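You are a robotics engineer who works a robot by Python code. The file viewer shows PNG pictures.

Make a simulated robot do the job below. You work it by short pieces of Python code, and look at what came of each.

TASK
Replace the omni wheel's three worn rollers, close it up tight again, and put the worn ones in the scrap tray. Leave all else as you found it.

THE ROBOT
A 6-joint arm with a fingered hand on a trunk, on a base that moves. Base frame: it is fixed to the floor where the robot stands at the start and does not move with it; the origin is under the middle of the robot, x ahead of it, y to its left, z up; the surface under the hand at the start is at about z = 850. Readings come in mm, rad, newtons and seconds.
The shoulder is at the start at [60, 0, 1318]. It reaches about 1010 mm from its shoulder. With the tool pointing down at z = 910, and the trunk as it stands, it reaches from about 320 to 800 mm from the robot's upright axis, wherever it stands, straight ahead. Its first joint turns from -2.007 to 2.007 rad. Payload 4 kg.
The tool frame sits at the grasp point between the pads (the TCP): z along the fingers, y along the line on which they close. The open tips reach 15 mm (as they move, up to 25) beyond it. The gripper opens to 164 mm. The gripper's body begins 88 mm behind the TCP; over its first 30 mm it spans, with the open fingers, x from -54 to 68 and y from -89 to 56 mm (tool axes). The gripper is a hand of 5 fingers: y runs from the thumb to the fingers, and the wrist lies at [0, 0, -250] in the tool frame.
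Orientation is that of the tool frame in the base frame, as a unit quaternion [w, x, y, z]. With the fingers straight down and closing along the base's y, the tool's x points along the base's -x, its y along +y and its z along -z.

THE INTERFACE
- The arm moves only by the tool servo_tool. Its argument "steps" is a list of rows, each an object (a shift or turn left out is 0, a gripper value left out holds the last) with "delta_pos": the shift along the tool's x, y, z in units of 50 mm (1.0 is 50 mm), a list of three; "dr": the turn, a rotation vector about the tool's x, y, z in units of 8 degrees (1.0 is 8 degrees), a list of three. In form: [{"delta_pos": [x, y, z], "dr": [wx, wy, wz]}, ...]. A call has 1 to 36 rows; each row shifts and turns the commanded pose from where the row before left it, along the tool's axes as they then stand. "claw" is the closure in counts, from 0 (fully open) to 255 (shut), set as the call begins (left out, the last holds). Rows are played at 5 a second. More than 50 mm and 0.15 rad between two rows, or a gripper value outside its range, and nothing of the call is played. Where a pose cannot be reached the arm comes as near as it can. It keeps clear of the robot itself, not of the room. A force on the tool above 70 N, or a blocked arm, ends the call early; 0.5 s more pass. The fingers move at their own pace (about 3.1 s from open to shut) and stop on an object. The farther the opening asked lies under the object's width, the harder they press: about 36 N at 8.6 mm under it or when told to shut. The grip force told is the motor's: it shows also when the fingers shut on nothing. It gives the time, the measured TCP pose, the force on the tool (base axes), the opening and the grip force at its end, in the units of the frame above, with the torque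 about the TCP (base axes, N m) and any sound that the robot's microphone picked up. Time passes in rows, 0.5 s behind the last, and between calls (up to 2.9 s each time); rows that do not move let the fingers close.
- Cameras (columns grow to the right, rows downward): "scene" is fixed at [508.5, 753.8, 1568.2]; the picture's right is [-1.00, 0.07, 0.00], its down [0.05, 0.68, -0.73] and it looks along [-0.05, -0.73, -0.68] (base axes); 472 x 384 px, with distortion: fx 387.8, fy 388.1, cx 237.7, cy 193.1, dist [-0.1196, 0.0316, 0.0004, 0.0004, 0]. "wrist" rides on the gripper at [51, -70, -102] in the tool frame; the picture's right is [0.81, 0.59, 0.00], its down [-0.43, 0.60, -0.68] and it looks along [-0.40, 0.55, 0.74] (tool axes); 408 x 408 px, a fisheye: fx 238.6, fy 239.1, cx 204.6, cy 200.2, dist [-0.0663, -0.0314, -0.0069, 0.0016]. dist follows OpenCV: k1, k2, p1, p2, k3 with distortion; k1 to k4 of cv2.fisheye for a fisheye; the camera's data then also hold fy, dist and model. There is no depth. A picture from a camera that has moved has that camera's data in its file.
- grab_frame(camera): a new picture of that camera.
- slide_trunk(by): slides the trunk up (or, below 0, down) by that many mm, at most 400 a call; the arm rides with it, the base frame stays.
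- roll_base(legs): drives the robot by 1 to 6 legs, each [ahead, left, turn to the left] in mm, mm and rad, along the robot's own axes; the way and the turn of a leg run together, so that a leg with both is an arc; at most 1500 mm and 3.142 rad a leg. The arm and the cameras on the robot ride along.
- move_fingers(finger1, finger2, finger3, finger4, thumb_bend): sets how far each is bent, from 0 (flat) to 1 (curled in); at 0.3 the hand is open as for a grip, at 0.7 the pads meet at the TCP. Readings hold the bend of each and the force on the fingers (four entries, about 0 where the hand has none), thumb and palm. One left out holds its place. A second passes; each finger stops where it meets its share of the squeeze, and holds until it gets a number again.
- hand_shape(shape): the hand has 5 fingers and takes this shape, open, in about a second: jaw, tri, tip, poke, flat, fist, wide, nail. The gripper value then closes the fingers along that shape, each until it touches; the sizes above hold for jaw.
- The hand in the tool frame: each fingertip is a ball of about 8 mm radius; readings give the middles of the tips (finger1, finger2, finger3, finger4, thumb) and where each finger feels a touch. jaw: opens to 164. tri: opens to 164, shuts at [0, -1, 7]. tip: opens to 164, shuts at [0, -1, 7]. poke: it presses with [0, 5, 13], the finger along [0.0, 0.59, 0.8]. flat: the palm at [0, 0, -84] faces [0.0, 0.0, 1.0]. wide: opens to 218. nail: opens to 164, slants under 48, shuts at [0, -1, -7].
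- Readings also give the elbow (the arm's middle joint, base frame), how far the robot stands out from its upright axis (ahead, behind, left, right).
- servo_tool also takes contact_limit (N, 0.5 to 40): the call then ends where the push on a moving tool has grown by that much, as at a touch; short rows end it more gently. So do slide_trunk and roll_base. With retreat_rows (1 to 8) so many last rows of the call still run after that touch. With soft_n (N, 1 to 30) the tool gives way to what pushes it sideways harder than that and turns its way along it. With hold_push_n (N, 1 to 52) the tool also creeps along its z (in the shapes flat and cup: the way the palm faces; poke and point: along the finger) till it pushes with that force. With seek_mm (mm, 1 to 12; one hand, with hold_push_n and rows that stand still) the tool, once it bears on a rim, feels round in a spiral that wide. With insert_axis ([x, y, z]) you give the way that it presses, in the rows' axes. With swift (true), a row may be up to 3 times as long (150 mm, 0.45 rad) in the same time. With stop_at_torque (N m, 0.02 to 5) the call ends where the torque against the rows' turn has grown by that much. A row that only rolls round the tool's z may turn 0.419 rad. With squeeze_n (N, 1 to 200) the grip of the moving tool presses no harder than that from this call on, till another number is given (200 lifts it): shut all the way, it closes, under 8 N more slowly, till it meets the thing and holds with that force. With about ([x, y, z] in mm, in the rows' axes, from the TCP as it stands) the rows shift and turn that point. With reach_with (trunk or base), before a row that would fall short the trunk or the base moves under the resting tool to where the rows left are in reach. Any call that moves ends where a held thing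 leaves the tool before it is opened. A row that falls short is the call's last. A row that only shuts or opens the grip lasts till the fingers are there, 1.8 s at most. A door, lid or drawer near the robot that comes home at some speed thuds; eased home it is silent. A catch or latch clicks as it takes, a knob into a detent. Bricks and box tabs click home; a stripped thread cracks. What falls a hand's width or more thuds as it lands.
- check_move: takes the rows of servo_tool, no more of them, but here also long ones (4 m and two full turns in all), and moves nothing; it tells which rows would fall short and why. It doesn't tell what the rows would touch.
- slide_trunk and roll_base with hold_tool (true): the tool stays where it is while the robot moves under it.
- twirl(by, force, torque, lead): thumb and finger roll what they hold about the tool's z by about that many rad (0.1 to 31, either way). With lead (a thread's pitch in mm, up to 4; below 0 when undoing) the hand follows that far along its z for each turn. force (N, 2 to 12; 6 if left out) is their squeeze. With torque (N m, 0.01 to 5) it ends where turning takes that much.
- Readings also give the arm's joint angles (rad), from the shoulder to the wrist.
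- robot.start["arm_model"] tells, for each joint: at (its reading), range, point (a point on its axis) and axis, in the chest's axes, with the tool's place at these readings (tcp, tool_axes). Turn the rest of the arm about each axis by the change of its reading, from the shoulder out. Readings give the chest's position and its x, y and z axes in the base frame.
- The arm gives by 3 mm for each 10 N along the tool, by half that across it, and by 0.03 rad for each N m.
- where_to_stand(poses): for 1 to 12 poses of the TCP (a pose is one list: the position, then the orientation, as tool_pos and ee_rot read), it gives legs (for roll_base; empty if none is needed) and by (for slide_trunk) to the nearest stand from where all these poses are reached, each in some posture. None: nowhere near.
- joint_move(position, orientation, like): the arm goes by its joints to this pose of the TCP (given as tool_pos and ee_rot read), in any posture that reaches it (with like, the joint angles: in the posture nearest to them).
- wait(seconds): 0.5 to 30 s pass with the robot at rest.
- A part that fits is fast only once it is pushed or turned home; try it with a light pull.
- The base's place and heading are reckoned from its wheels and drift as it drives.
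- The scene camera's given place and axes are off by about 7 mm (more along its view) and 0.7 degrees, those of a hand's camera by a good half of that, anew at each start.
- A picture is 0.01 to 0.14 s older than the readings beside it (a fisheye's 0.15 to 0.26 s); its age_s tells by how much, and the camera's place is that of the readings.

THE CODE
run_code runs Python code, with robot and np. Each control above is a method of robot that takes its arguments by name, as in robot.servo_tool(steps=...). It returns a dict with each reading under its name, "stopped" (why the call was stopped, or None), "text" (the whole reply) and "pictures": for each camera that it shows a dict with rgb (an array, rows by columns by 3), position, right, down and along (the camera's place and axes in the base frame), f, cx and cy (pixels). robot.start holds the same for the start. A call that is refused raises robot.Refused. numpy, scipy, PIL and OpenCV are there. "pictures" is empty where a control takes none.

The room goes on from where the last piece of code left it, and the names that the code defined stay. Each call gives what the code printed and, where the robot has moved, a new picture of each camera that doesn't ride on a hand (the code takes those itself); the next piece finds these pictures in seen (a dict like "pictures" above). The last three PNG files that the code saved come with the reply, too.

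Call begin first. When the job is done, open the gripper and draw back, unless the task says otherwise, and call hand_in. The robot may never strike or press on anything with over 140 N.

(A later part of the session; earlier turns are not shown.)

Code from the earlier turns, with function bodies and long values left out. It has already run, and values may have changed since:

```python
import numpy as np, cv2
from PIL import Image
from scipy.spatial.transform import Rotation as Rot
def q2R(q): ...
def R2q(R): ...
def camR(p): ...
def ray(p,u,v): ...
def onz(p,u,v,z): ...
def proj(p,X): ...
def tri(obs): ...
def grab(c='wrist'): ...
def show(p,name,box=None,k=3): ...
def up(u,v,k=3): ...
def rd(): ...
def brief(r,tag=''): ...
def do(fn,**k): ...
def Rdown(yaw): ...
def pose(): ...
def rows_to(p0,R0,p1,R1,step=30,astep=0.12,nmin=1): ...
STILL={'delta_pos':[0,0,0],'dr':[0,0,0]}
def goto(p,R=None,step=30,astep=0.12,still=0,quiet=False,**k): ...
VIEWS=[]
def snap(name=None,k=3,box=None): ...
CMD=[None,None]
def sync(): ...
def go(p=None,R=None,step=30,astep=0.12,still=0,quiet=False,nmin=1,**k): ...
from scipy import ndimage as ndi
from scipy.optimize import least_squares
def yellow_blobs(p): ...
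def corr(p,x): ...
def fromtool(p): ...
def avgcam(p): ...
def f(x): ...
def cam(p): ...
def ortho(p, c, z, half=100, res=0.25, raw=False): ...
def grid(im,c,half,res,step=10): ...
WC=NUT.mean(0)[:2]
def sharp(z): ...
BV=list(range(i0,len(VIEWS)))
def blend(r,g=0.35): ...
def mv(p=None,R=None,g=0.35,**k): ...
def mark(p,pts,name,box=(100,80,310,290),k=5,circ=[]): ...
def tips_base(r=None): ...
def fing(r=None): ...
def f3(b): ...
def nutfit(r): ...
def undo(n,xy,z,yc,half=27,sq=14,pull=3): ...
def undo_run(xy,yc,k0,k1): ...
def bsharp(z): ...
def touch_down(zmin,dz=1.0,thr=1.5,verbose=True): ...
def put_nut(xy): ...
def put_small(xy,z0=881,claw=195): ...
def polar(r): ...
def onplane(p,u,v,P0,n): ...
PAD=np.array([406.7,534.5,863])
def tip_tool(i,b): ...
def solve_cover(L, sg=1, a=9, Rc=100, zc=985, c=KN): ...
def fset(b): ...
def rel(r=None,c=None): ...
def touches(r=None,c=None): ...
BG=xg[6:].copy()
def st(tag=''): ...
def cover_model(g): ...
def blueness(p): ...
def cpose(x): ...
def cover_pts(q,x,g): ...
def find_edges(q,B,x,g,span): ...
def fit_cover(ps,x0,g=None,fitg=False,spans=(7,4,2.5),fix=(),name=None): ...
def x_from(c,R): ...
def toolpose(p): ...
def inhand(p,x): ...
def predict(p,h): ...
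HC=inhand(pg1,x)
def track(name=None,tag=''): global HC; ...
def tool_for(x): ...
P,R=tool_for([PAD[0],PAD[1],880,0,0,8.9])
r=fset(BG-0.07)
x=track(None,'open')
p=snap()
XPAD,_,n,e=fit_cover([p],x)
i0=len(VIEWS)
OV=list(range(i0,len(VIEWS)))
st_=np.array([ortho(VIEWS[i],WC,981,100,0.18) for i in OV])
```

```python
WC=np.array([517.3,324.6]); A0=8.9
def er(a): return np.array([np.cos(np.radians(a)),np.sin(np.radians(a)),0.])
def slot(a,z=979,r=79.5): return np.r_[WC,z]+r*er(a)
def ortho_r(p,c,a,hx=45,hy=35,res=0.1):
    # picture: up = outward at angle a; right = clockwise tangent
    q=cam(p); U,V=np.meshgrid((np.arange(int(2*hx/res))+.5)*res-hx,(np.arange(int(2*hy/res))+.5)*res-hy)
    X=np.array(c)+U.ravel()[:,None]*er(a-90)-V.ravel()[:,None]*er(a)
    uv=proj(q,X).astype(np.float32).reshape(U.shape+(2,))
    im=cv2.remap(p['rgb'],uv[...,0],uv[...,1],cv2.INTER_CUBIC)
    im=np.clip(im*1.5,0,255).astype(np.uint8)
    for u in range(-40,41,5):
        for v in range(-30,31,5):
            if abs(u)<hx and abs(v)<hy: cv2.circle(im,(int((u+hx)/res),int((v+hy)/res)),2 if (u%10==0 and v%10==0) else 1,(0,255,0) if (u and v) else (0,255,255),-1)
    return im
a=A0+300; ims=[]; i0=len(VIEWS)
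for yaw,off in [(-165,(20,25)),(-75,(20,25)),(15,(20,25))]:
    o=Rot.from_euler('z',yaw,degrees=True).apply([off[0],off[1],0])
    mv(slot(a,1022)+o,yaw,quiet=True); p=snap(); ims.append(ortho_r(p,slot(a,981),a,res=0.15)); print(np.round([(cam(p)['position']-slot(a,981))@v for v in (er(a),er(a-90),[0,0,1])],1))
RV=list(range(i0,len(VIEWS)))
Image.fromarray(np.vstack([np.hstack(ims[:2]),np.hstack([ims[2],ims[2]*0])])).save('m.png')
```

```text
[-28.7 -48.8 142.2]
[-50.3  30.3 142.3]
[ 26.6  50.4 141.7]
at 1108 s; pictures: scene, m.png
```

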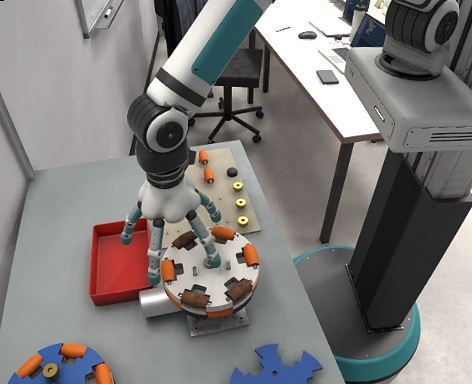

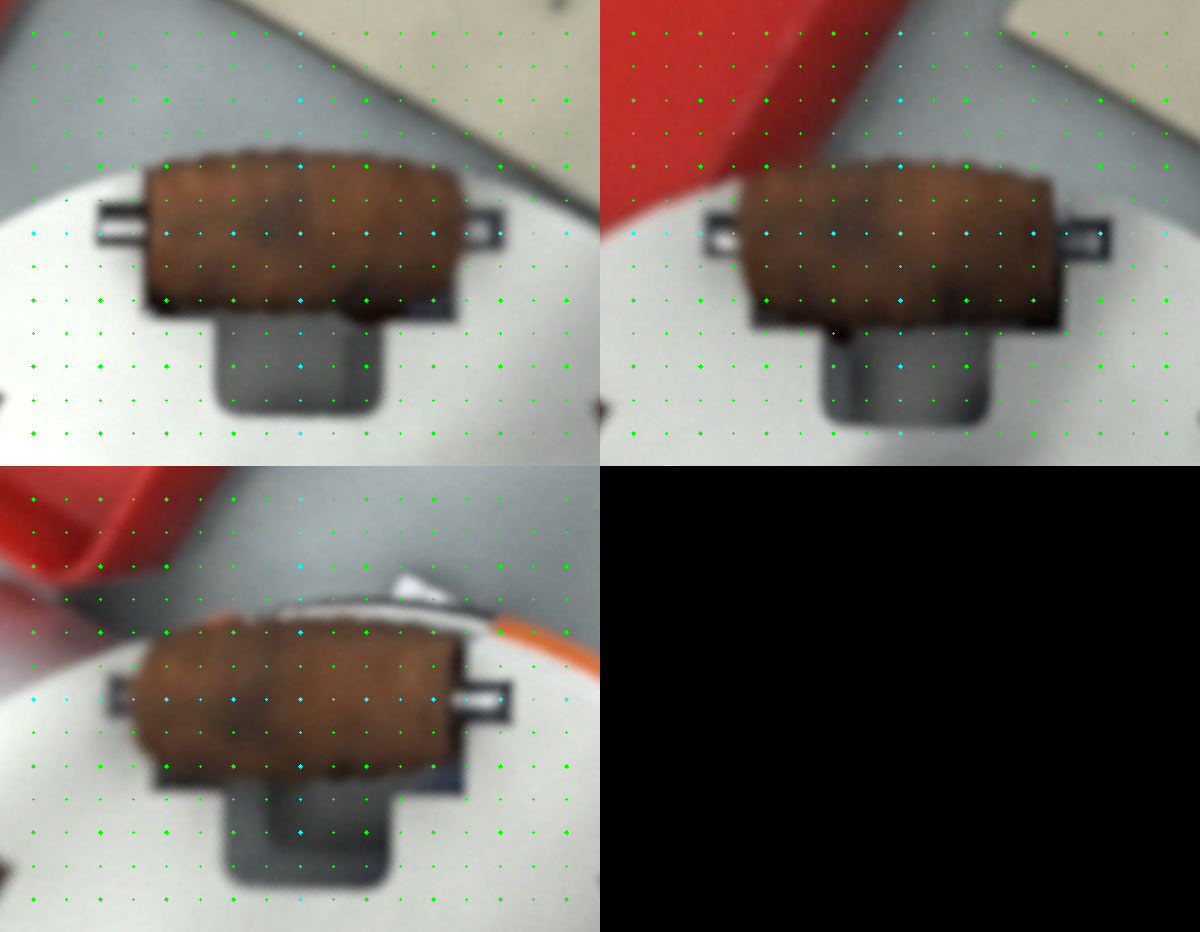

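```python
from scipy.spatial import ConvexHull
def raxis(x): return np.array([np.cos(np.radians(x[4]))*np.cos(np.radians(x[3])),np.cos(np.radians(x[4]))*np.sin(np.radians(x[3])),np.sin(np.radians(x[4]))])
def roller_surf(x,g):
    L,rm,re=g; a=raxis(x); b=np.cross([0,0,1.],a); b/=np.linalg.norm(b); c=np.cross(a,b)
    t=np.linspace(-1,1,13); ph=np.linspace(0,2*np.pi,72,endpoint=False); T,PH=np.meshgrid(t,ph); rr=rm-(rm-re)*T**2
    return (x[:3]+(T*L)[...,None]*a+(rr*np.cos(PH))[...,None]*b+(rr*np.sin(PH))[...,None]*c).reshape(-1,3)
def hull_of(q,x,g):
    uv=proj(q,roller_surf(x,g)); return ConvexHull(uv),uv
def redness(p):
    a=cv2.GaussianBlur(p['rgb'].astype(np.float32),(0,0),0.6); return a[...,0]-0.5*(a[...,1]+a[...,2]),a
def roller_edges(q,B,A,x,g,span,thr=14):
    h,uv=hull_of(q,x,g); V=uv[h.vertices]; V=np.vstack([V,V[:1]]); d=np.r_[0,np.cumsum(np.linalg.norm(np.diff(V,axis=0),axis=1))]
    ss=np.arange(0,d[-1],2.5); P=np.c_[np.interp(ss,d,V[:,0]),np.interp(ss,d,V[:,1])]
    T=np.roll(P,-1,0)-np.roll(P,1,0); N=np.c_[T[:,1],-T[:,0]]; N/=np.linalg.norm(N,axis=1)[:,None]; N*=np.sign(((P-P.mean(0))*N).sum(1))[:,None]
    s=np.arange(-span-3,span+3.01,0.25); out=[]
    for p0,n in zip(P,N):
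        pts=p0+s[:,None]*n
        if pts.min()<2 or pts[:,0].max()>B.shape[1]-3 or pts[:,1].max()>B.shape[0]-3: continue
        pr=ndi.map_coordinates(B,[pts[:,1],pts[:,0]],order=1)
        gr=-np.gradient(ndi.gaussian_filter1d(pr,2)); gr[:12]=0; gr[-12:]=0; j=gr.argmax()
        if j<=12 or j>=len(s)-13: continue
        if pr[j-11]<thr or pr[j+11]>0.45*pr[j-11]: continue
        col=A[int(round(pts[j+11,1])),int(round(pts[j+11,0]))]
        if col[1]>col[0]+7 and col[2]>col[0]+6 and col[1]>1.25*col[0]: continue
        mid=(pr[j-11]+pr[j+11])/2; jj=np.where((pr[j-11:j+11]>=mid)&(pr[j-10:j+12]<mid))[0]
        if len(jj)!=1: continue
        k=j-11+jj[0]; out.append(p0+n*(s[k]+0.25*(pr[k]-mid)/(pr[k]-pr[k+1])))
    return np.array(out).reshape(-1,2)
GR=np.array([22.5,12.5,9.8])
def fit_roller(ps,x0,g=None,fitg=False,spans=(8,4,2.5),fix=(),name=None,prior=None,thr=14,k=6):
    g=GR.copy() if g is None else np.array(g,float); x=np.array(x0,float); qs=[cam(p) for p in ps]; BA=[redness(p) for p in ps]
    free=[i for i in range(5) if i not in fix]
    for span in spans:
        E=[roller_edges(q,B,A,x,g,span,thr) for q,(B,A) in zip(qs,BA)]
        def F(y):
            xx=x.copy(); xx[free]=y[:len(free)]; gg=y[len(free):] if fitg else g; r=[]
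            for q,e in zip(qs,E):
                if len(e)==0: continue
                h,_=hull_of(q,xx,gg); r.append((e@h.equations[:,:2].T+h.equations[:,2]).max(1))
            if prior: r.append(prior(xx))
            return np.concatenate(r)
        y0=np.r_[x[free],g] if fitg else x[free]
        s=least_squares(lambda d:F(y0+d-1),np.ones(len(y0)),loss='cauchy',f_scale=0.6,diff_step=0.02,max_nfev=40)
        y=y0+s.x-1; x[free]=y[:len(free)]
        if fitg: g=y[len(free):]
    ims=[]
    if name is not None:
        for p,q,e in zip(ps,qs,E):
            c=np.round(proj(q,x[:3])[0]).astype(int); box=(c[0]-60,c[1]-60,c[0]+60,c[1]+60)
            im=np.array(Image.fromarray(p['rgb']).crop(box).resize((120*k,120*k),Image.BICUBIC)); im=np.clip(im*1.4,0,255).astype(np.uint8)
            h,uv=hull_of(q,x,g); f=lambda w:np.round((w-box[:2]+.5)*k-.5).astype(np.int32)
            cv2.polylines(im,[f(uv[h.vertices])],True,(0,255,0),1)
            for w in f(e): cv2.circle(im,tuple(int(t) for t in w),2,(255,255,255),-1)
            for sg in (1,-1): cv2.drawMarker(im,tuple(int(t) for t in f(proj(q,x[:3]+sg*29*raxis(x))[0])),(255,0,255),0,10,1)
            ims.append(im)
        if name: Image.fromarray(np.hstack(ims[:4])).save(name)
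    FITIMS[:]=ims
    return x,g,len(s.fun),np.median(np.abs(s.fun))
FITIMS=[]
NEW=[]
for c0 in ([528,-142,868],[515,-55,868],[562,40,868]):
    x,g,n,e=fit_roller([VIEWS[i] for i in BV[1:]],np.r_[c0,99,0],fitg=True,fix=(4,),spans=(10,6,3,2.5),name='f.png',k=3); print(np.round(x,2),np.round(g,2),n,e); NEW.append(x)
for a in (A0,A0+180,A0+240):
    x,g,n,e=fit_roller([VIEWS[i] for i in OV],np.r_[slot(a),a+90,0],fitg=True,fix=(4,),spans=(4,2.5)); d=x[:3]-np.r_[WC,0]; print(a,np.round(x,2),'r %.2f t %.2f'%(d@er(a),d@er(a+90)),np.round(g,2),n,e)
for a in (A0+60,A0+120,A0+300):
    x,g,n,e=fit_roller([VIEWS[i] for i in OV+(RV if a>300 else [])],np.r_[slot(a),a+90,0],fitg=True,fix=(4,),spans=(4,2.5),thr=9); d=x[:3]-np.r_[WC,0]; print(a,np.round(x,2),'r %.2f t %.2f'%(d@er(a),d@er(a+90)),np.round(g,2),n,e)
Image.fromarray(grid(ortho(VIEWS[0],[730,215],890,130,0.3),[730,215],130,0.3,20)).save('o.png')
```

```text
[ 525.48 -142.03  868.87   98.52    0.  ] [22.24 12.47  9.52] 266 0.3013039193308904
[512.12 -58.18 868.57  98.83   0.  ] [22.66 12.61  9.58] 325 0.3940019884622217
[559.72  34.95 869.09  99.09   0.  ] [22.64 12.43  9.39] 266 0.27386894477532486
8.9 [596.04 337.13 976.86  97.22   0.  ] r 79.73 t 0.20 [22.82 12.66  9.05] 358 0.5324725814329412
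188.9 [438.92 313.07 978.05 278.12   0.  ] r 79.22 t -0.74 [22.28 12.44  9.5 ] 435 0.4832573855354667
248.9 [487.88 251.03 976.33 338.98   0.  ] r 79.23 t -0.96 [22.81 12.6   9.79] 408 0.3750934592648605
68.9 [546.17 398.96 977.36 157.48   0.  ] r 79.76 t -0.17 [22.32 11.98  9.18] 397 0.397941742336144
128.9 [468.16 386.75 977.31 217.87   0.  ] r 79.23 t -0.79 [22.3  11.84  9.21] 350 0.6126767748484738
308.9 [567.09 263.38 978.82 397.09   0.  ] r 78.91 t 0.30 [21.27 11.56  9.33] 524 0.8929821366762876
at 1108 s; pictures: f.png, o.png
```

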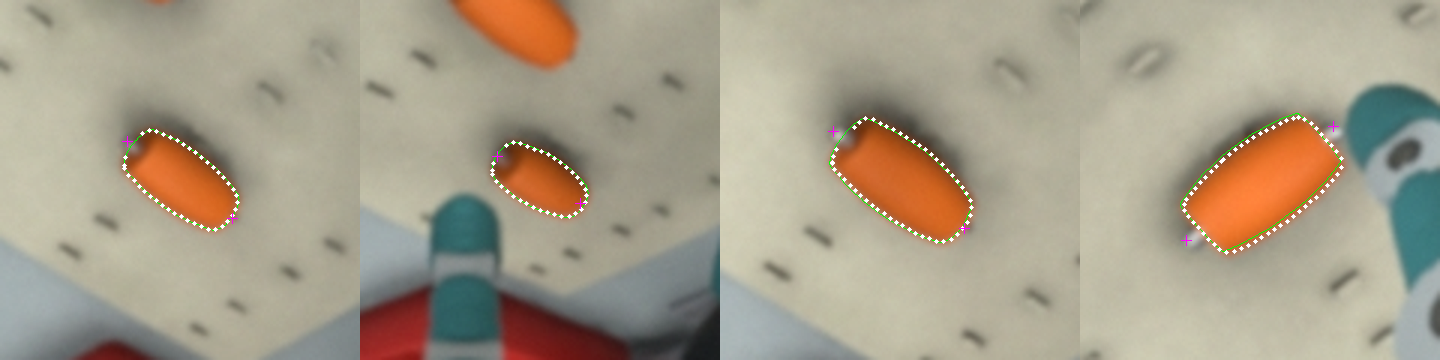

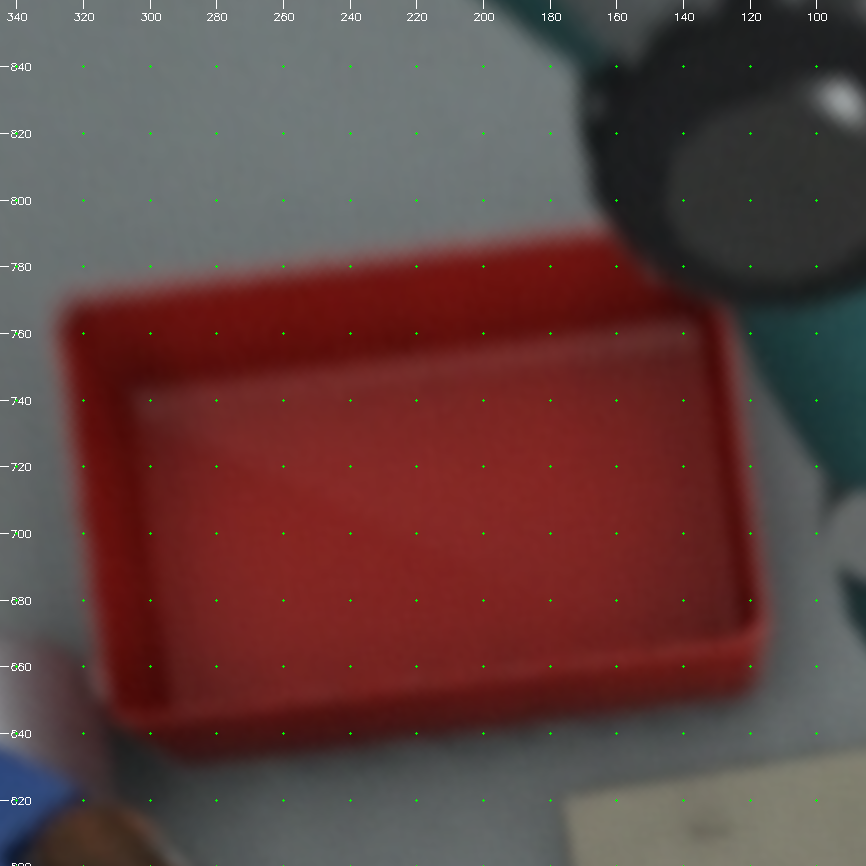

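```python
RZ=977.6; RR=79.4; TRAY=np.array([715,220,895.])
def Rslot(a,tilt=20):
    return Rot.from_rotvec(np.radians(tilt)*er(a+90)).as_matrix()@Rdown(a-90)
HR=np.array([0,-2.6,7.5])
def approach_worn(a):
    R=Rslot(a); P=slot(a,RZ,RR)-R@HR; print('tool z',R[:,2])
    mv(P-R[:,2]*50,R,quiet=True,claw=203,squeeze_n=10)
    mv(P-R[:,2]*22,R,step=8,quiet=True)
    mv(P-R[:,2]*12,R,step=4,quiet=True)
    for d in (8,5,2.5,0):
        r=mv(P-R[:,2]*d,R,step=3,still=1,quiet=True,g=0.3 if d>3 else 0); print(d,np.round(R.T@(np.array(r['tool_pos'])-P),1),r['contact_force'],r['finger forces'])
        if np.linalg.norm(r['contact_force'])>5: break
    return P,R
mv([CMD[0][0],CMD[0][1],1060],-141,quiet=True)
do('hand_shape',shape='tip')
a=A0+300
P,R=approach_worn(a); fing()
p=snap(); mark(p,[slot(a,RZ,RR)],'w.png'); show(grab('scene'),'s.png',(120,180,270,320),6)
```

```text
tool z [-0.21477601  0.26617483 -0.93969262]
8 [-0.2  1.7 -6.2] [0.0, 0.6, -0.1] [0.1, 0.0, 0.0, 0.0, 0.1, 0.0]
5 [-0.  -0.2 -4.7] [-0.8, -0.5, -0.7] [0.0, 0.0, 0.0, 0.0, 0.2, 0.0]
2.5 [-0.3  0.7 -2.6] [-0.3, -0.1, 0.4] [0.0, 0.1, 0.0, 0.0, 0.0, 0.0]
0 [ 0.1 -0.7  0.3] [0.4, 0.1, 0.2] [0.1, 0.1, 0.0, 0.1, 0.1, 0.0]
   bend [0.0, 0.62, 0.62, 0.0, 0.62] tips [[111.2, -36.2, -9.9], [14.6, 20.3, 5.8], [-14.1, 19.8, 6.6], [-112.7, -37.0, -11.1], [0.2, -24.6, 7.1]] touch None
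at 1120 s; pictures: scene, w.png, s.png
```

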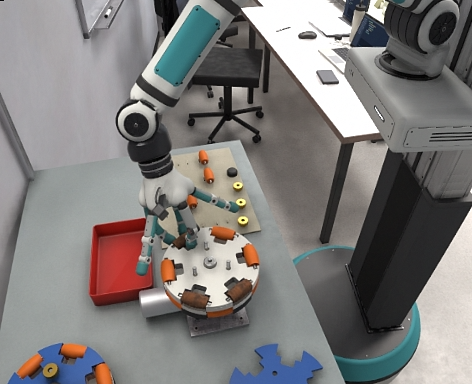

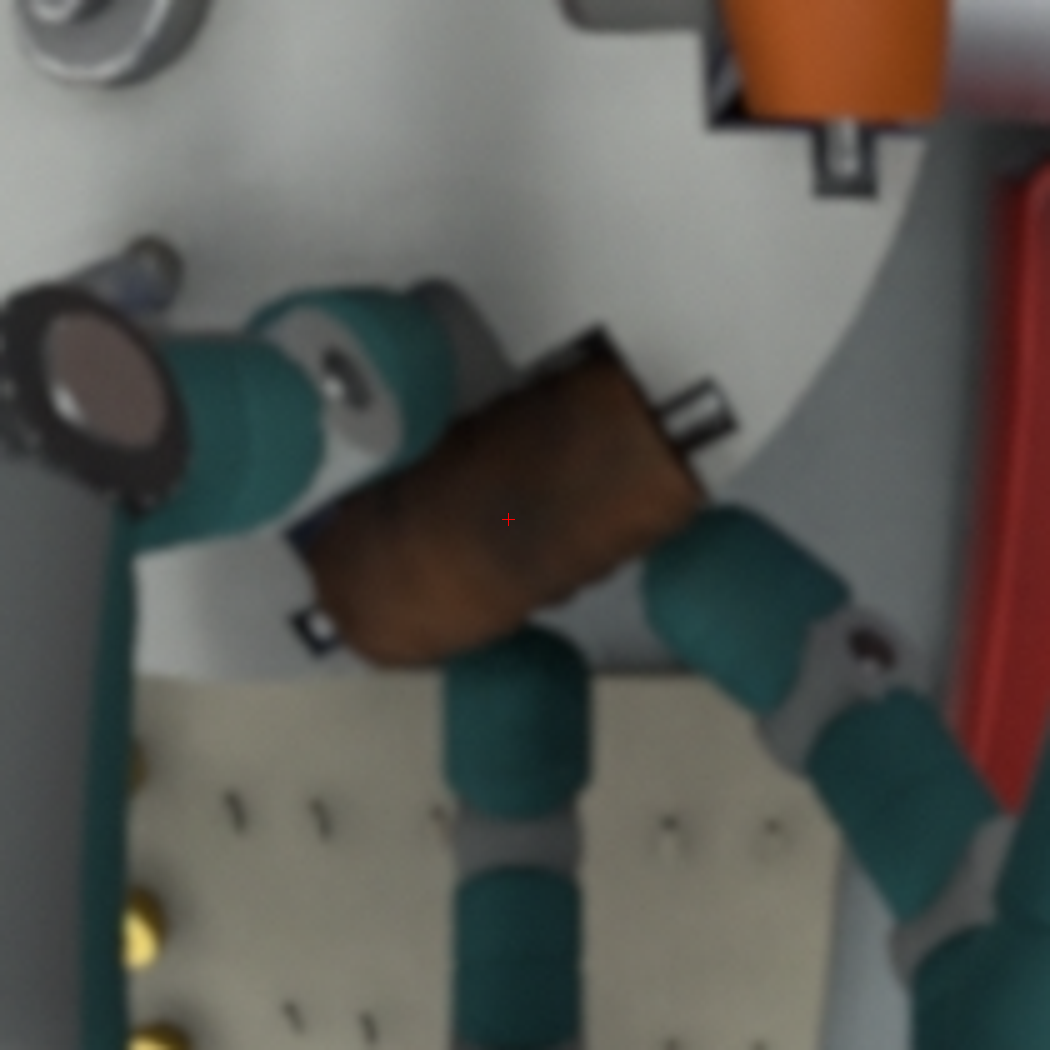

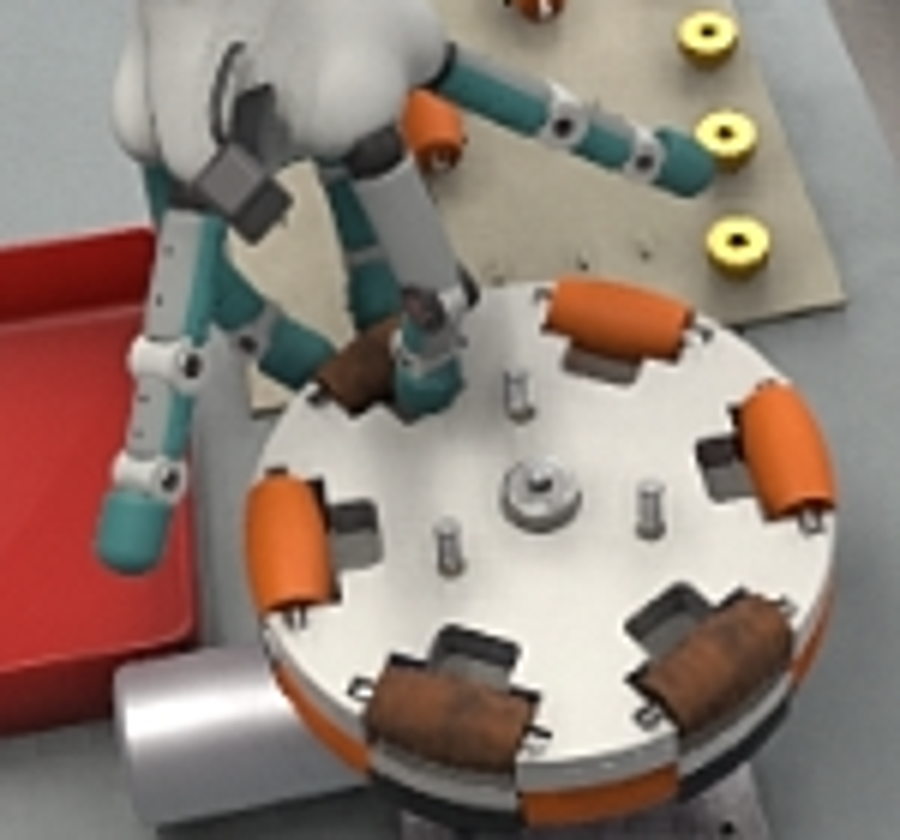

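```python
def grip_lift(P,R,sq=10):
    r=do('servo_tool',steps=[STILL]*6,claw=240,squeeze_n=sq); brief(r); fing()
    p0=snap()
    for dz in (2,4,7,11,16,25):
        r=go(P+[0,0,dz],R,still=2,quiet=True); print(dz,r['tool_pos'],r['mean force'],r['gripper_width'],r['finger forces'],r['stopped'] or '',r.get('sound',''))
        if r['stopped'] or np.linalg.norm(r['mean force'])>7: break
    fing(); p1=snap()
    Image.fromarray(np.hstack([mark(p0,[],None,k=4),mark(p1,[],None,k=4)])).save('m.png')
    return p0,p1
pw0,pw1=grip_lift(P,R)
```

```text
t 1122.0 pos [569.9 259.6 983.7] yaw -141.1 zax [-0.208  0.263 -0.942] F [0.6 0.7 0.3] M [ 0.01  0.   -0.02] w 24.9 g 9.9 ff [0.1, 5.3, 5.3, 0.1, 9.9, 0.1] stop None 
   bend [0.18, 0.64, 0.65, 0.16, 0.64] tips [[97.3, -31.4, 2.3], [10.9, 17.1, 6.1], [-11.0, 15.6, 5.9], [-100.4, -32.9, 0.7], [-0.9, -19.3, 6.5]] touch [None, [10.4, 11.1, 6.0], [-10.1, 11.3, 5.9], None, [-0.7, -13.9, 6.0]]
2 [570.3, 260.1, 985.0] [-0.05, -0.05, -0.17] 25.1 [0.0, 6.0, 5.2, 0.1, 10.5, 0.0]  
4 [570.1, 258.7, 987.6] [0.07, 0.26, -0.22] 25.0 [0.0, 5.5, 5.1, 0.1, 9.9, 0.0]  
7 [569.8, 258.2, 990.6] [-0.03, 0.28, 0.24] 25.0 [0.1, 5.6, 5.2, 0.0, 10.1, 0.0]  
11 [570.3, 259.0, 995.4] [0.51, -0.08, -0.47] 25.0 [0.0, 6.0, 5.0, 0.0, 10.6, 0.0]  
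16 [569.4, 257.8, 998.9] [-0.33, -0.07, -0.57] 24.7 [0.0, 6.0, 4.8, 0.1, 10.5, 0.0]  
25 [570.2, 258.3, 1009.3] [-0.38, -0.2, 0.31] 24.7 [0.1, 6.0, 4.8, 0.0, 10.5, 0.0]  
   bend [0.2, 0.65, 0.64, 0.18, 0.64] tips [[96.0, -30.1, 3.8], [11.6, 15.8, 6.1], [-10.9, 15.1, 6.3], [-97.8, -30.9, 1.6], [-0.2, -19.7, 6.0]] touch [None, [10.7, 10.0, 6.2], [-10.7, 9.7, 5.7], None, [0.5, -14.2, 7.1]]
at 1127 s; pictures: scene, m.png
```

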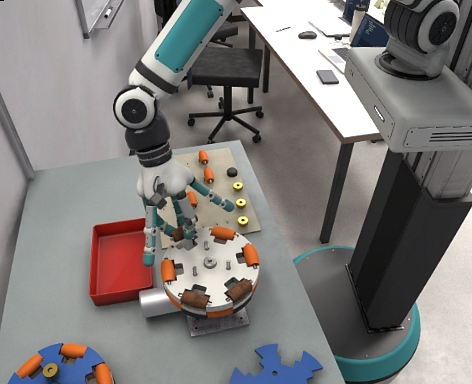

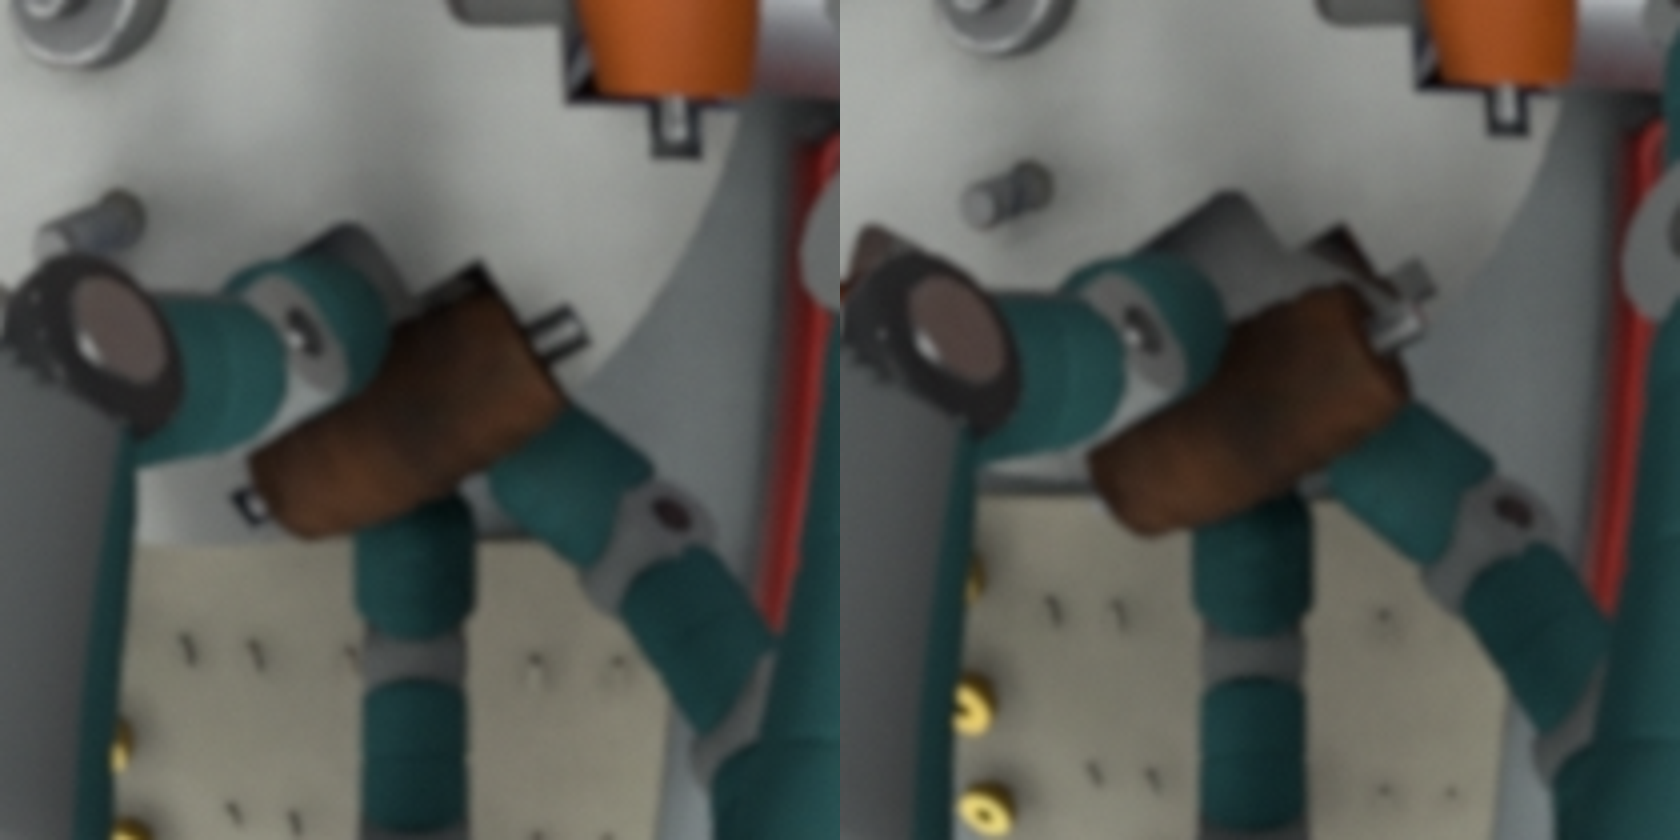

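```python
def to_tray(off,zrel=876,yaw=8.9):
    mv([CMD[0][0],CMD[0][1],1060],None,step=12,quiet=True)
    T=TRAY+off*er(98.9)
    mv([640,240,1060],yaw,step=15,quiet=True)
    mv([T[0],T[1],1000],yaw,step=15,quiet=True)
    mv([T[0],T[1],930],yaw,step=15)
    p=snap(); ims=[p['rgb']]
    for z in np.arange(918,zrel-0.1,-6):
        r=go([T[0],T[1],z],yaw,still=2,quiet=True); print(z,r['tool_pos'],r['mean force'],r['finger forces'],r['stopped'] or '')
        if np.linalg.norm(r['mean force'])>1.8 or r['stopped']: break
    p=snap(); ims.append(p['rgb']); Image.fromarray(np.hstack(ims)).resize((1224,612),Image.BICUBIC).save('m.png')
    show(grab('scene'),'s.png',(60,160,220,330),5)
to_tray(36)
```

```text
cmd [709.4 255.6 930. ] t 1136.9 pos [708.7 256.3 928.1] yaw 9.1 zax [-0.002  0.004 -1.   ] F [-0.1  0.3 -0.8] M [-0.02 -0.01  0.01] w 24.6 g 9.4 ff [0.1, 5.0, 5.4, 0.1, 10.2, 0.0] stop None 
918.0 [709.5, 256.5, 917.4] [0.04, 0.03, -0.39] [0.1, 4.9, 5.4, 0.1, 10.1, 0.0] 
912.0 [710.2, 255.9, 911.5] [-0.17, -0.18, -0.93] [0.0, 5.0, 5.4, 0.1, 10.1, 0.0] 
906.0 [709.5, 256.4, 904.8] [0.25, 0.45, -0.4] [0.0, 5.2, 5.6, 0.0, 10.7, 0.0] 
900.0 [710.3, 257.0, 898.1] [-0.28, -0.5, -0.17] [0.0, 5.1, 5.6, 0.0, 10.7, 0.0] 
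894.0 [711.4, 257.3, 892.7] [0.2, 0.01, -0.43] [0.0, 5.2, 5.6, 0.0, 10.7, 0.0] 
888.0 [709.2, 258.3, 888.6] [-0.07, -0.05, -0.48] [0.1, 5.2, 5.4, 0.1, 10.6, 0.1] 
882.0 [710.0, 257.1, 881.7] [0.02, -0.33, -0.58] [0.0, 5.1, 5.6, 0.0, 10.6, 0.1] 
876.0 [710.8, 256.4, 876.4] [0.32, -0.12, -0.6] [0.0, 5.3, 5.7, 0.0, 10.6, 0.0]
at 1144 s; pictures: scene, m.png, s.png
```

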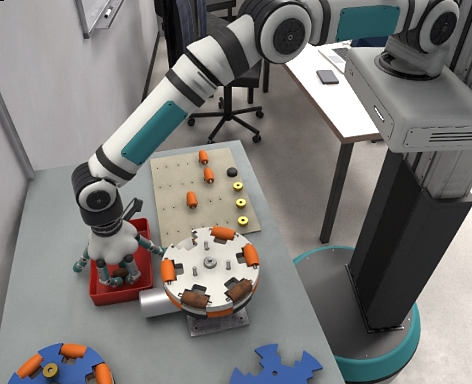

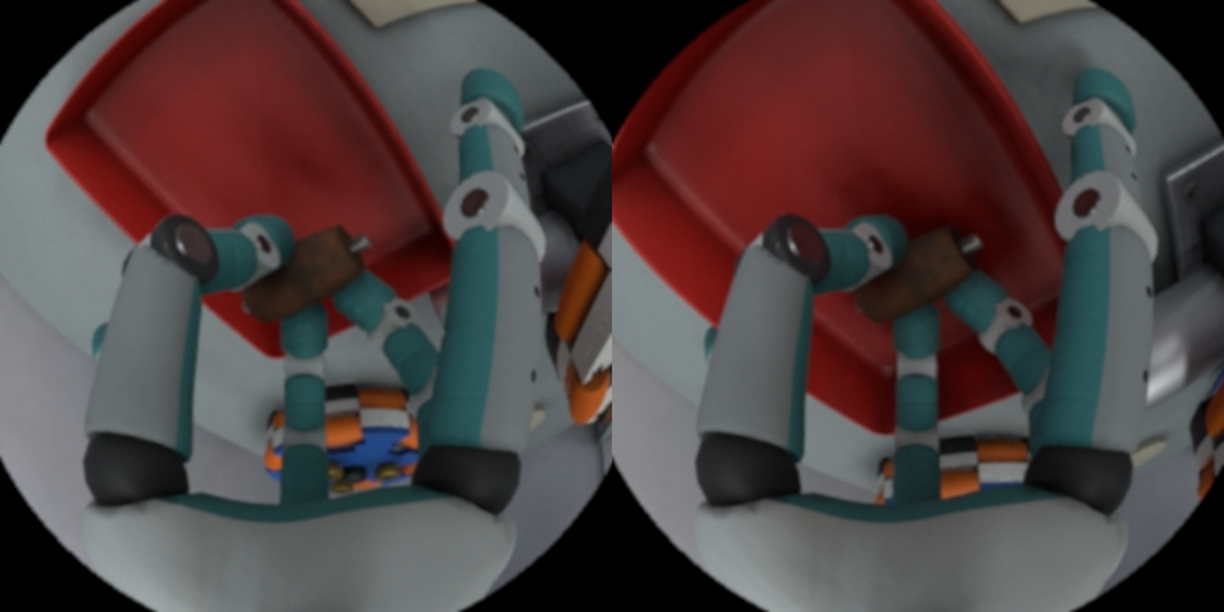

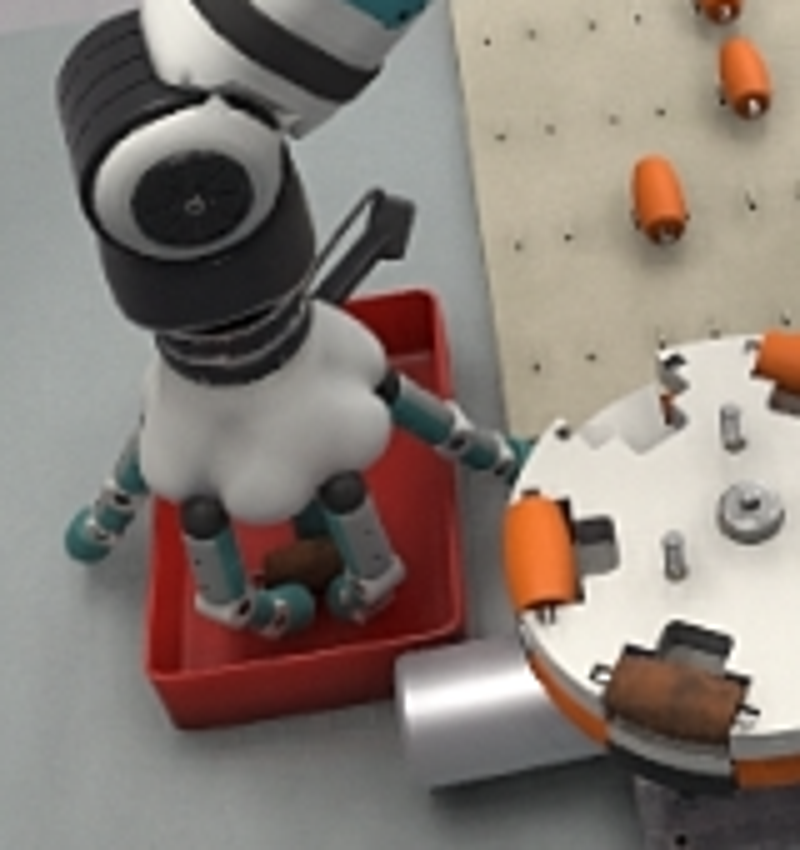

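```python
def release_tray():
    r=do('servo_tool',steps=[STILL]*5,claw=200); brief(r)
    mv(CMD[0]+[0,0,50],None,step=8,quiet=True)
    p=snap()
    mv([CMD[0][0]-30,CMD[0][1],1060],None,step=20,quiet=True)
    return p
touch_down(873,1.2,0.6)
pt=release_tray()
a=A0+60
mv(slot(a,1060,100),a-90,quiet=True)
P,R=approach_worn(a); fing()
p=snap(); Image.fromarray(np.hstack([mark(pt,[],None,k=3),mark(p,[slot(a,RZ,RR)],None,k=3)])).save('m.png')
```

```text
cmd 874.8 [708.7, 255.7, 874.0] [ 0.1   0.21 -0.11] [0.4, -0.6, 0.5]  
   cmd 873.6 [708.9, 255.8, 873.7] [-0.2  -0.54  2.67] [-0.2, -1.1, 3.3]  
 t 1147.2 pos [709.3 255.5 873.5] yaw 9.1 zax [-0.     0.006 -1.   ] F [1.1 0.2 0. ] M [ 0.   -0.01  0.  ] w 35.2 g 0.0 ff [0.1, 0.0, 0.0, 0.0, 0.0, 0.0] stop None 
tool z [-0.12312616 -0.3190889  -0.93969262]
8 [ 0.1  0.  -7.2] [0.7, 0.4, 0.5] [0.0, 0.0, 0.1, 0.0, 0.0, 0.0]
5 [ 0.4 -0.5 -5.3] [0.4, -0.9, -0.6] [0.0, 0.0, 0.0, 0.1, 0.0, 0.0]
2.5 [ 0.   1.1 -1.1] [-0.4, 0.7, -0.2] [0.0, 0.1, 0.1, 0.1, 0.1, 0.0]
0 [-0.8  0.6 -0.8] [-0.5, 0.3, 0.1] [0.0, 0.1, 0.1, 0.1, 0.0, 0.1]
   bend [0.0, 0.62, 0.62, 0.0, 0.62] tips [[110.1, -35.1, -8.4], [14.8, 20.0, 6.3], [-15.4, 19.5, 6.7], [-112.0, -35.8, -10.0], [0.0, -24.6, 6.2]] touch None
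at 1159 s; pictures: scene, m.png
```

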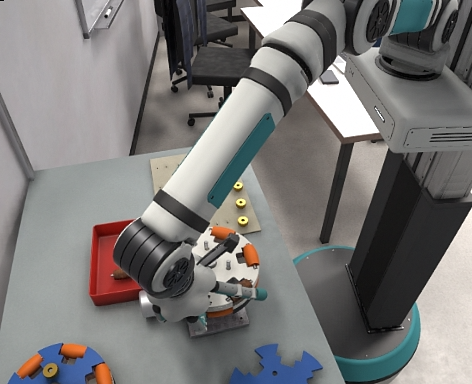

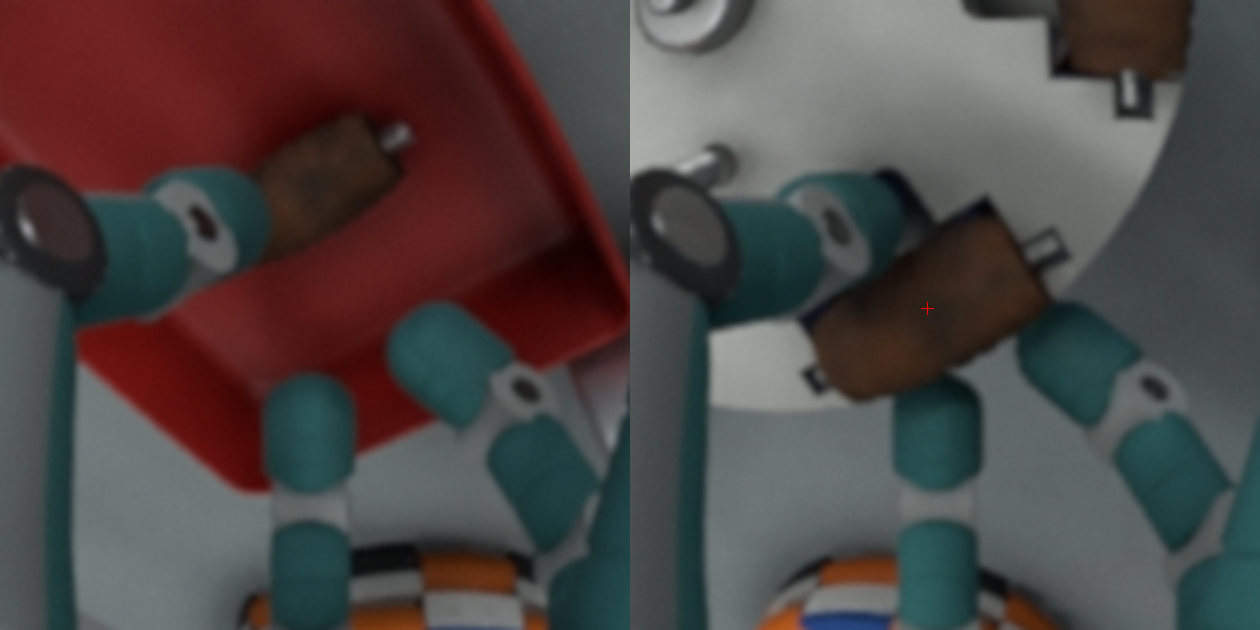

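```python
pw2,pw3=grip_lift(P,R)
```

```text
t 1161.3 pos [548.9 403.4 984. ] yaw -21.3 zax [-0.124 -0.321 -0.939] F [ 0.3  0.  -0.2] M [-0.01 -0.02  0.  ] w 27.3 g 10.2 ff [0.0, 4.7, 4.4, 0.0, 8.0, 0.0] stop None 
   bend [0.18, 0.65, 0.65, 0.23, 0.63] tips [[99.0, -32.4, 0.6], [11.1, 15.8, 5.6], [-11.2, 15.9, 6.4], [-93.9, -29.9, 4.9], [0.3, -20.1, 5.6]] touch [None, [10.3, 9.4, 5.9], [-10.6, 9.9, 5.9], None, [0.1, -13.7, 5.8]]
2 [548.0, 403.2, 985.3] [-0.01, -0.09, 0.21] 26.7 [0.1, 4.1, 4.9, 0.0, 8.4, 0.1]  
4 [547.6, 404.6, 986.8] [-0.49, -0.08, -0.49] 26.7 [0.0, 4.1, 4.8, 0.1, 8.7, 0.0]  
7 [549.1, 404.3, 990.6] [-0.16, 0.1, -0.64] 26.7 [0.0, 4.5, 4.8, 0.0, 8.9, 0.0]  
11 [549.0, 404.4, 993.3] [-0.35, -0.08, -0.48] 27.3 [0.0, 5.0, 4.9, 0.0, 9.3, 0.0]  
16 [546.6, 405.0, 998.8] [-0.33, 0.14, -0.59] 27.3 [0.0, 5.0, 4.8, 0.0, 9.4, 0.0]  
25 [548.1, 403.6, 1006.8] [0.13, 0.11, -0.3] 26.7 [0.1, 4.7, 4.6, 0.1, 9.2, 0.0]  
   bend [0.2, 0.65, 0.65, 0.23, 0.63] tips [[94.7, -31.2, 3.6], [12.0, 15.8, 5.9], [-11.8, 16.3, 5.2], [-93.9, -29.9, 4.9], [0.3, -20.1, 5.6]] touch [None, [11.3, 9.2, 5.7], [-11.0, 10.4, 6.2], None, [0.5, -15.1, 5.8]]
at 1167 s; pictures: scene, m.png
```

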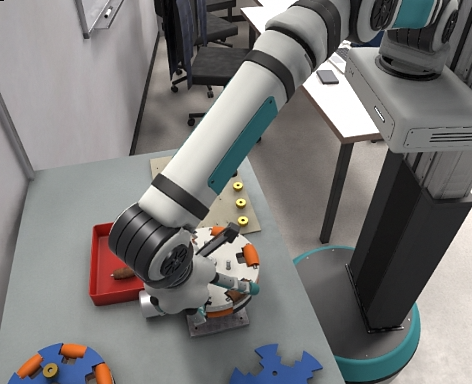

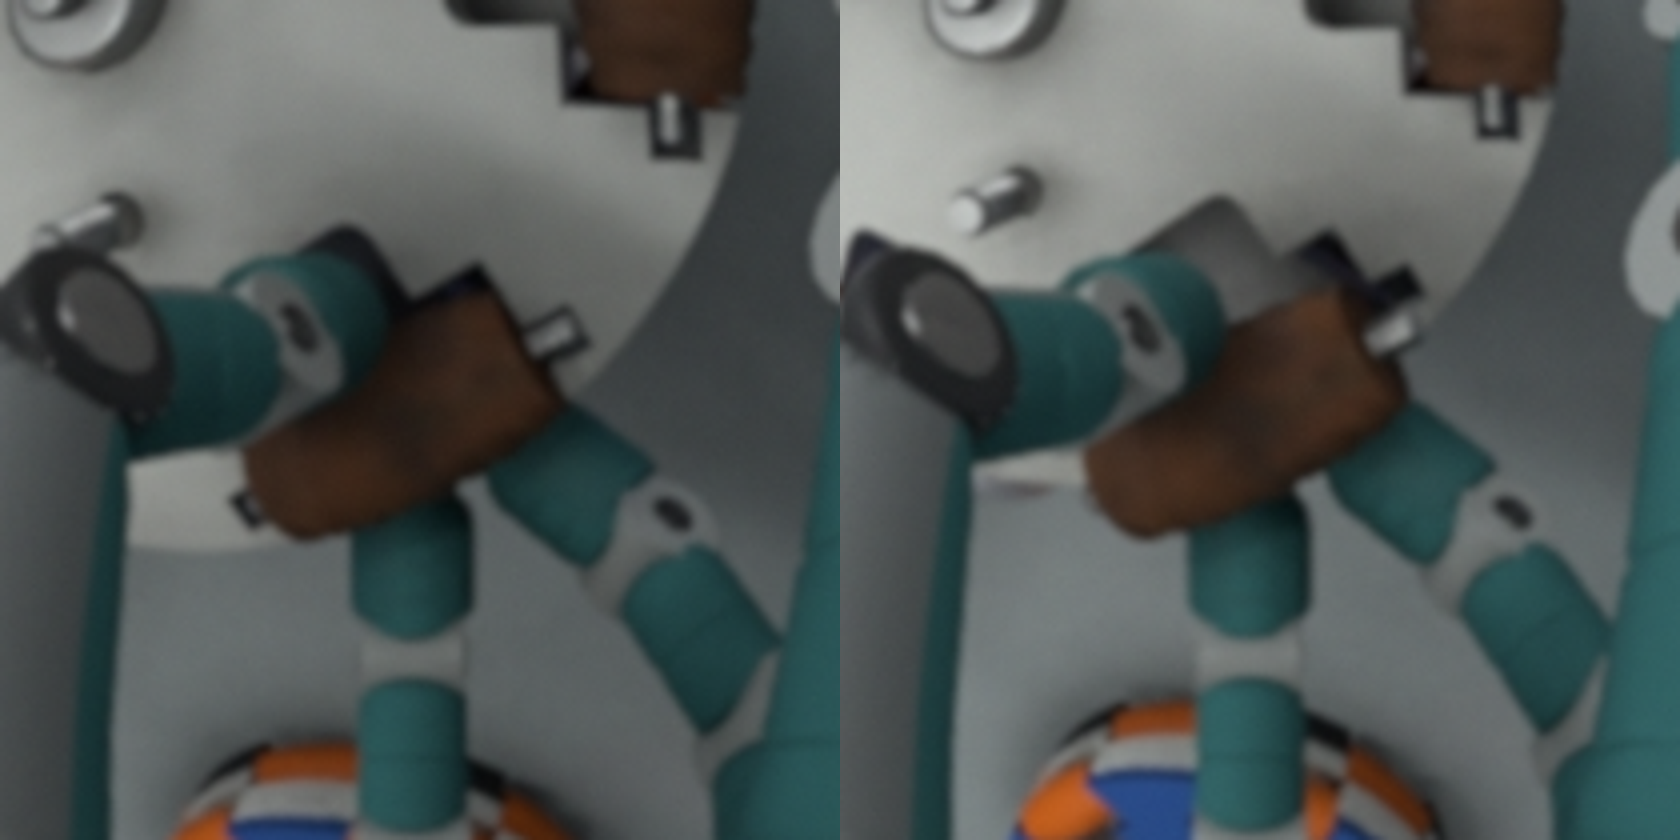

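```python
to_tray(-32)
```

```text
cmd [720.  188.4 930. ] t 1174.6 pos [720.  188.7 930.3] yaw 8.8 zax [ 0.    -0.002 -1.   ] F [ 0.2  0.1 -0.2] M [-0.03 -0.02  0.02] w 25.3 g 10.2 ff [0.1, 4.7, 5.5, 0.0, 9.9, 0.1] stop None 
918.0 [720.2, 189.7, 917.9] [-0.42, -0.46, -0.53] [0.0, 4.8, 5.4, 0.0, 10.0, 0.0] 
912.0 [720.0, 189.0, 912.9] [0.16, 0.06, -0.27] [0.0, 4.7, 5.4, 0.1, 9.9, 0.0] 
906.0 [719.5, 189.9, 904.9] [0.08, 0.14, -0.65] [0.1, 4.8, 5.3, 0.1, 10.0, 0.0] 
900.0 [719.4, 188.6, 898.9] [-0.12, -0.24, -0.57] [0.0, 4.8, 5.3, 0.0, 9.9, 0.0] 
894.0 [720.1, 189.5, 892.7] [-0.09, 0.09, -0.32] [0.0, 4.7, 5.3, 0.1, 10.0, 0.0] 
888.0 [719.5, 188.2, 887.2] [0.21, 0.27, -0.98] [0.0, 4.8, 5.3, 0.0, 9.8, 0.0] 
882.0 [720.3, 189.5, 882.4] [0.25, 0.31, -0.79] [0.0, 4.9, 5.4, 0.0, 10.0, 0.1] 
876.0 [720.2, 189.3, 875.6] [0.2, -0.21, -0.66] [0.0, 4.8, 5.2, 0.0, 9.9, 0.0]
at 1181 s; pictures: scene, m.png, s.png
```

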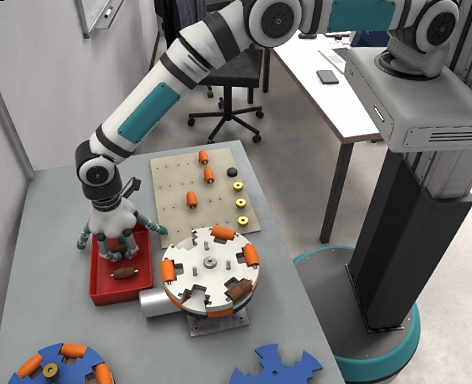

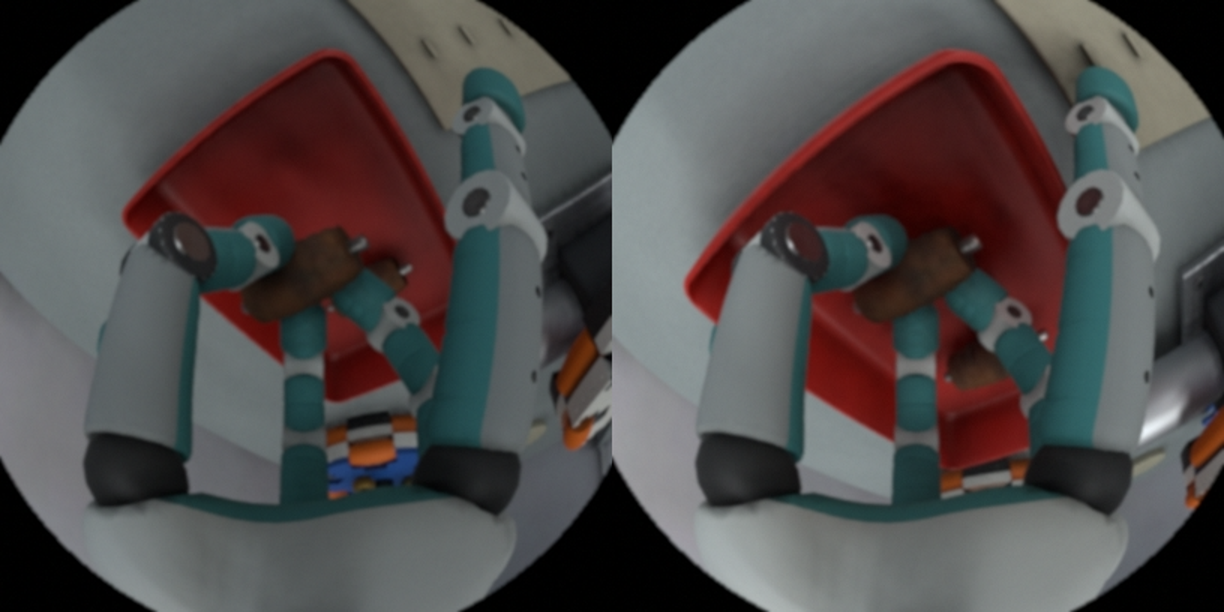

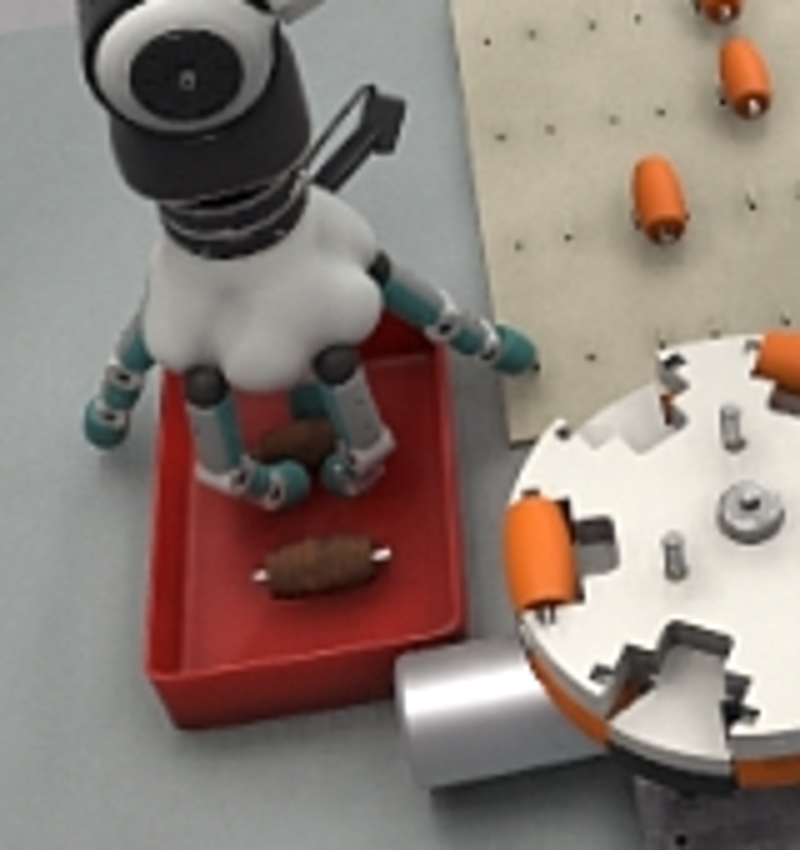

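```python
touch_down(873.7,1.1,0.6)
pt=release_tray()
a=A0+120
mv(slot(a,1060,100),a-90,quiet=True)
P,R=approach_worn(a); fing()
p=snap(); Image.fromarray(np.hstack([mark(pt,[],None,k=3),mark(p,[slot(a,RZ,RR)],None,k=3)])).save('m.png')
```

```text
cmd 874.9 [720.6, 189.2, 874.8] [-0.55 -0.17  0.22] [0.3, 0.3, -0.3]  
   cmd 873.8 [720.6, 190.5, 873.2] [-0.08  0.31 -0.01] [1.0, -0.2, -0.5]  
   cmd 872.7 [720.7, 190.0, 872.9] [-0.03  0.89  1.92] [-0.3, 1.3, 2.0]  
 t 1185.5 pos [720.  188.5 872.6] yaw 8.8 zax [ 0.    -0.002 -1.   ] F [-0.2  0.2 -0.2] M [ 0.02 -0.01 -0.03] w 35.9 g 0.0 ff [0.0, 0.0, 0.1, 0.1, 0.0, 0.0] stop None 
tool z [ 0.21477601 -0.26617483 -0.93969262]
8 [ 0.  -0.1 -9. ] [0.7, -0.5, -0.6] [0.0, 0.1, 0.2, 0.0, 0.0, 0.0]
5 [ 0.3 -1.  -6.1] [-0.4, 0.2, 0.5] [0.0, 0.1, 0.0, 0.0, 0.1, 0.1]
2.5 [-1.6  0.  -2.2] [0.5, 0.9, 0.0] [0.0, 0.0, 0.0, 0.0, 0.1, 0.0]
0 [-0.9 -0.3  0.9] [-0.2, 1.0, -0.5] [0.0, 0.0, 0.1, 0.0, 0.1, 0.0]
   bend [0.0, 0.62, 0.62, 0.0, 0.62] tips [[112.0, -35.3, -9.9], [14.4, 20.0, 5.4], [-14.1, 20.0, 7.1], [-111.1, -35.7, -8.4], [0.7, -25.0, 6.9]] touch None
at 1199 s; pictures: scene, m.png
```

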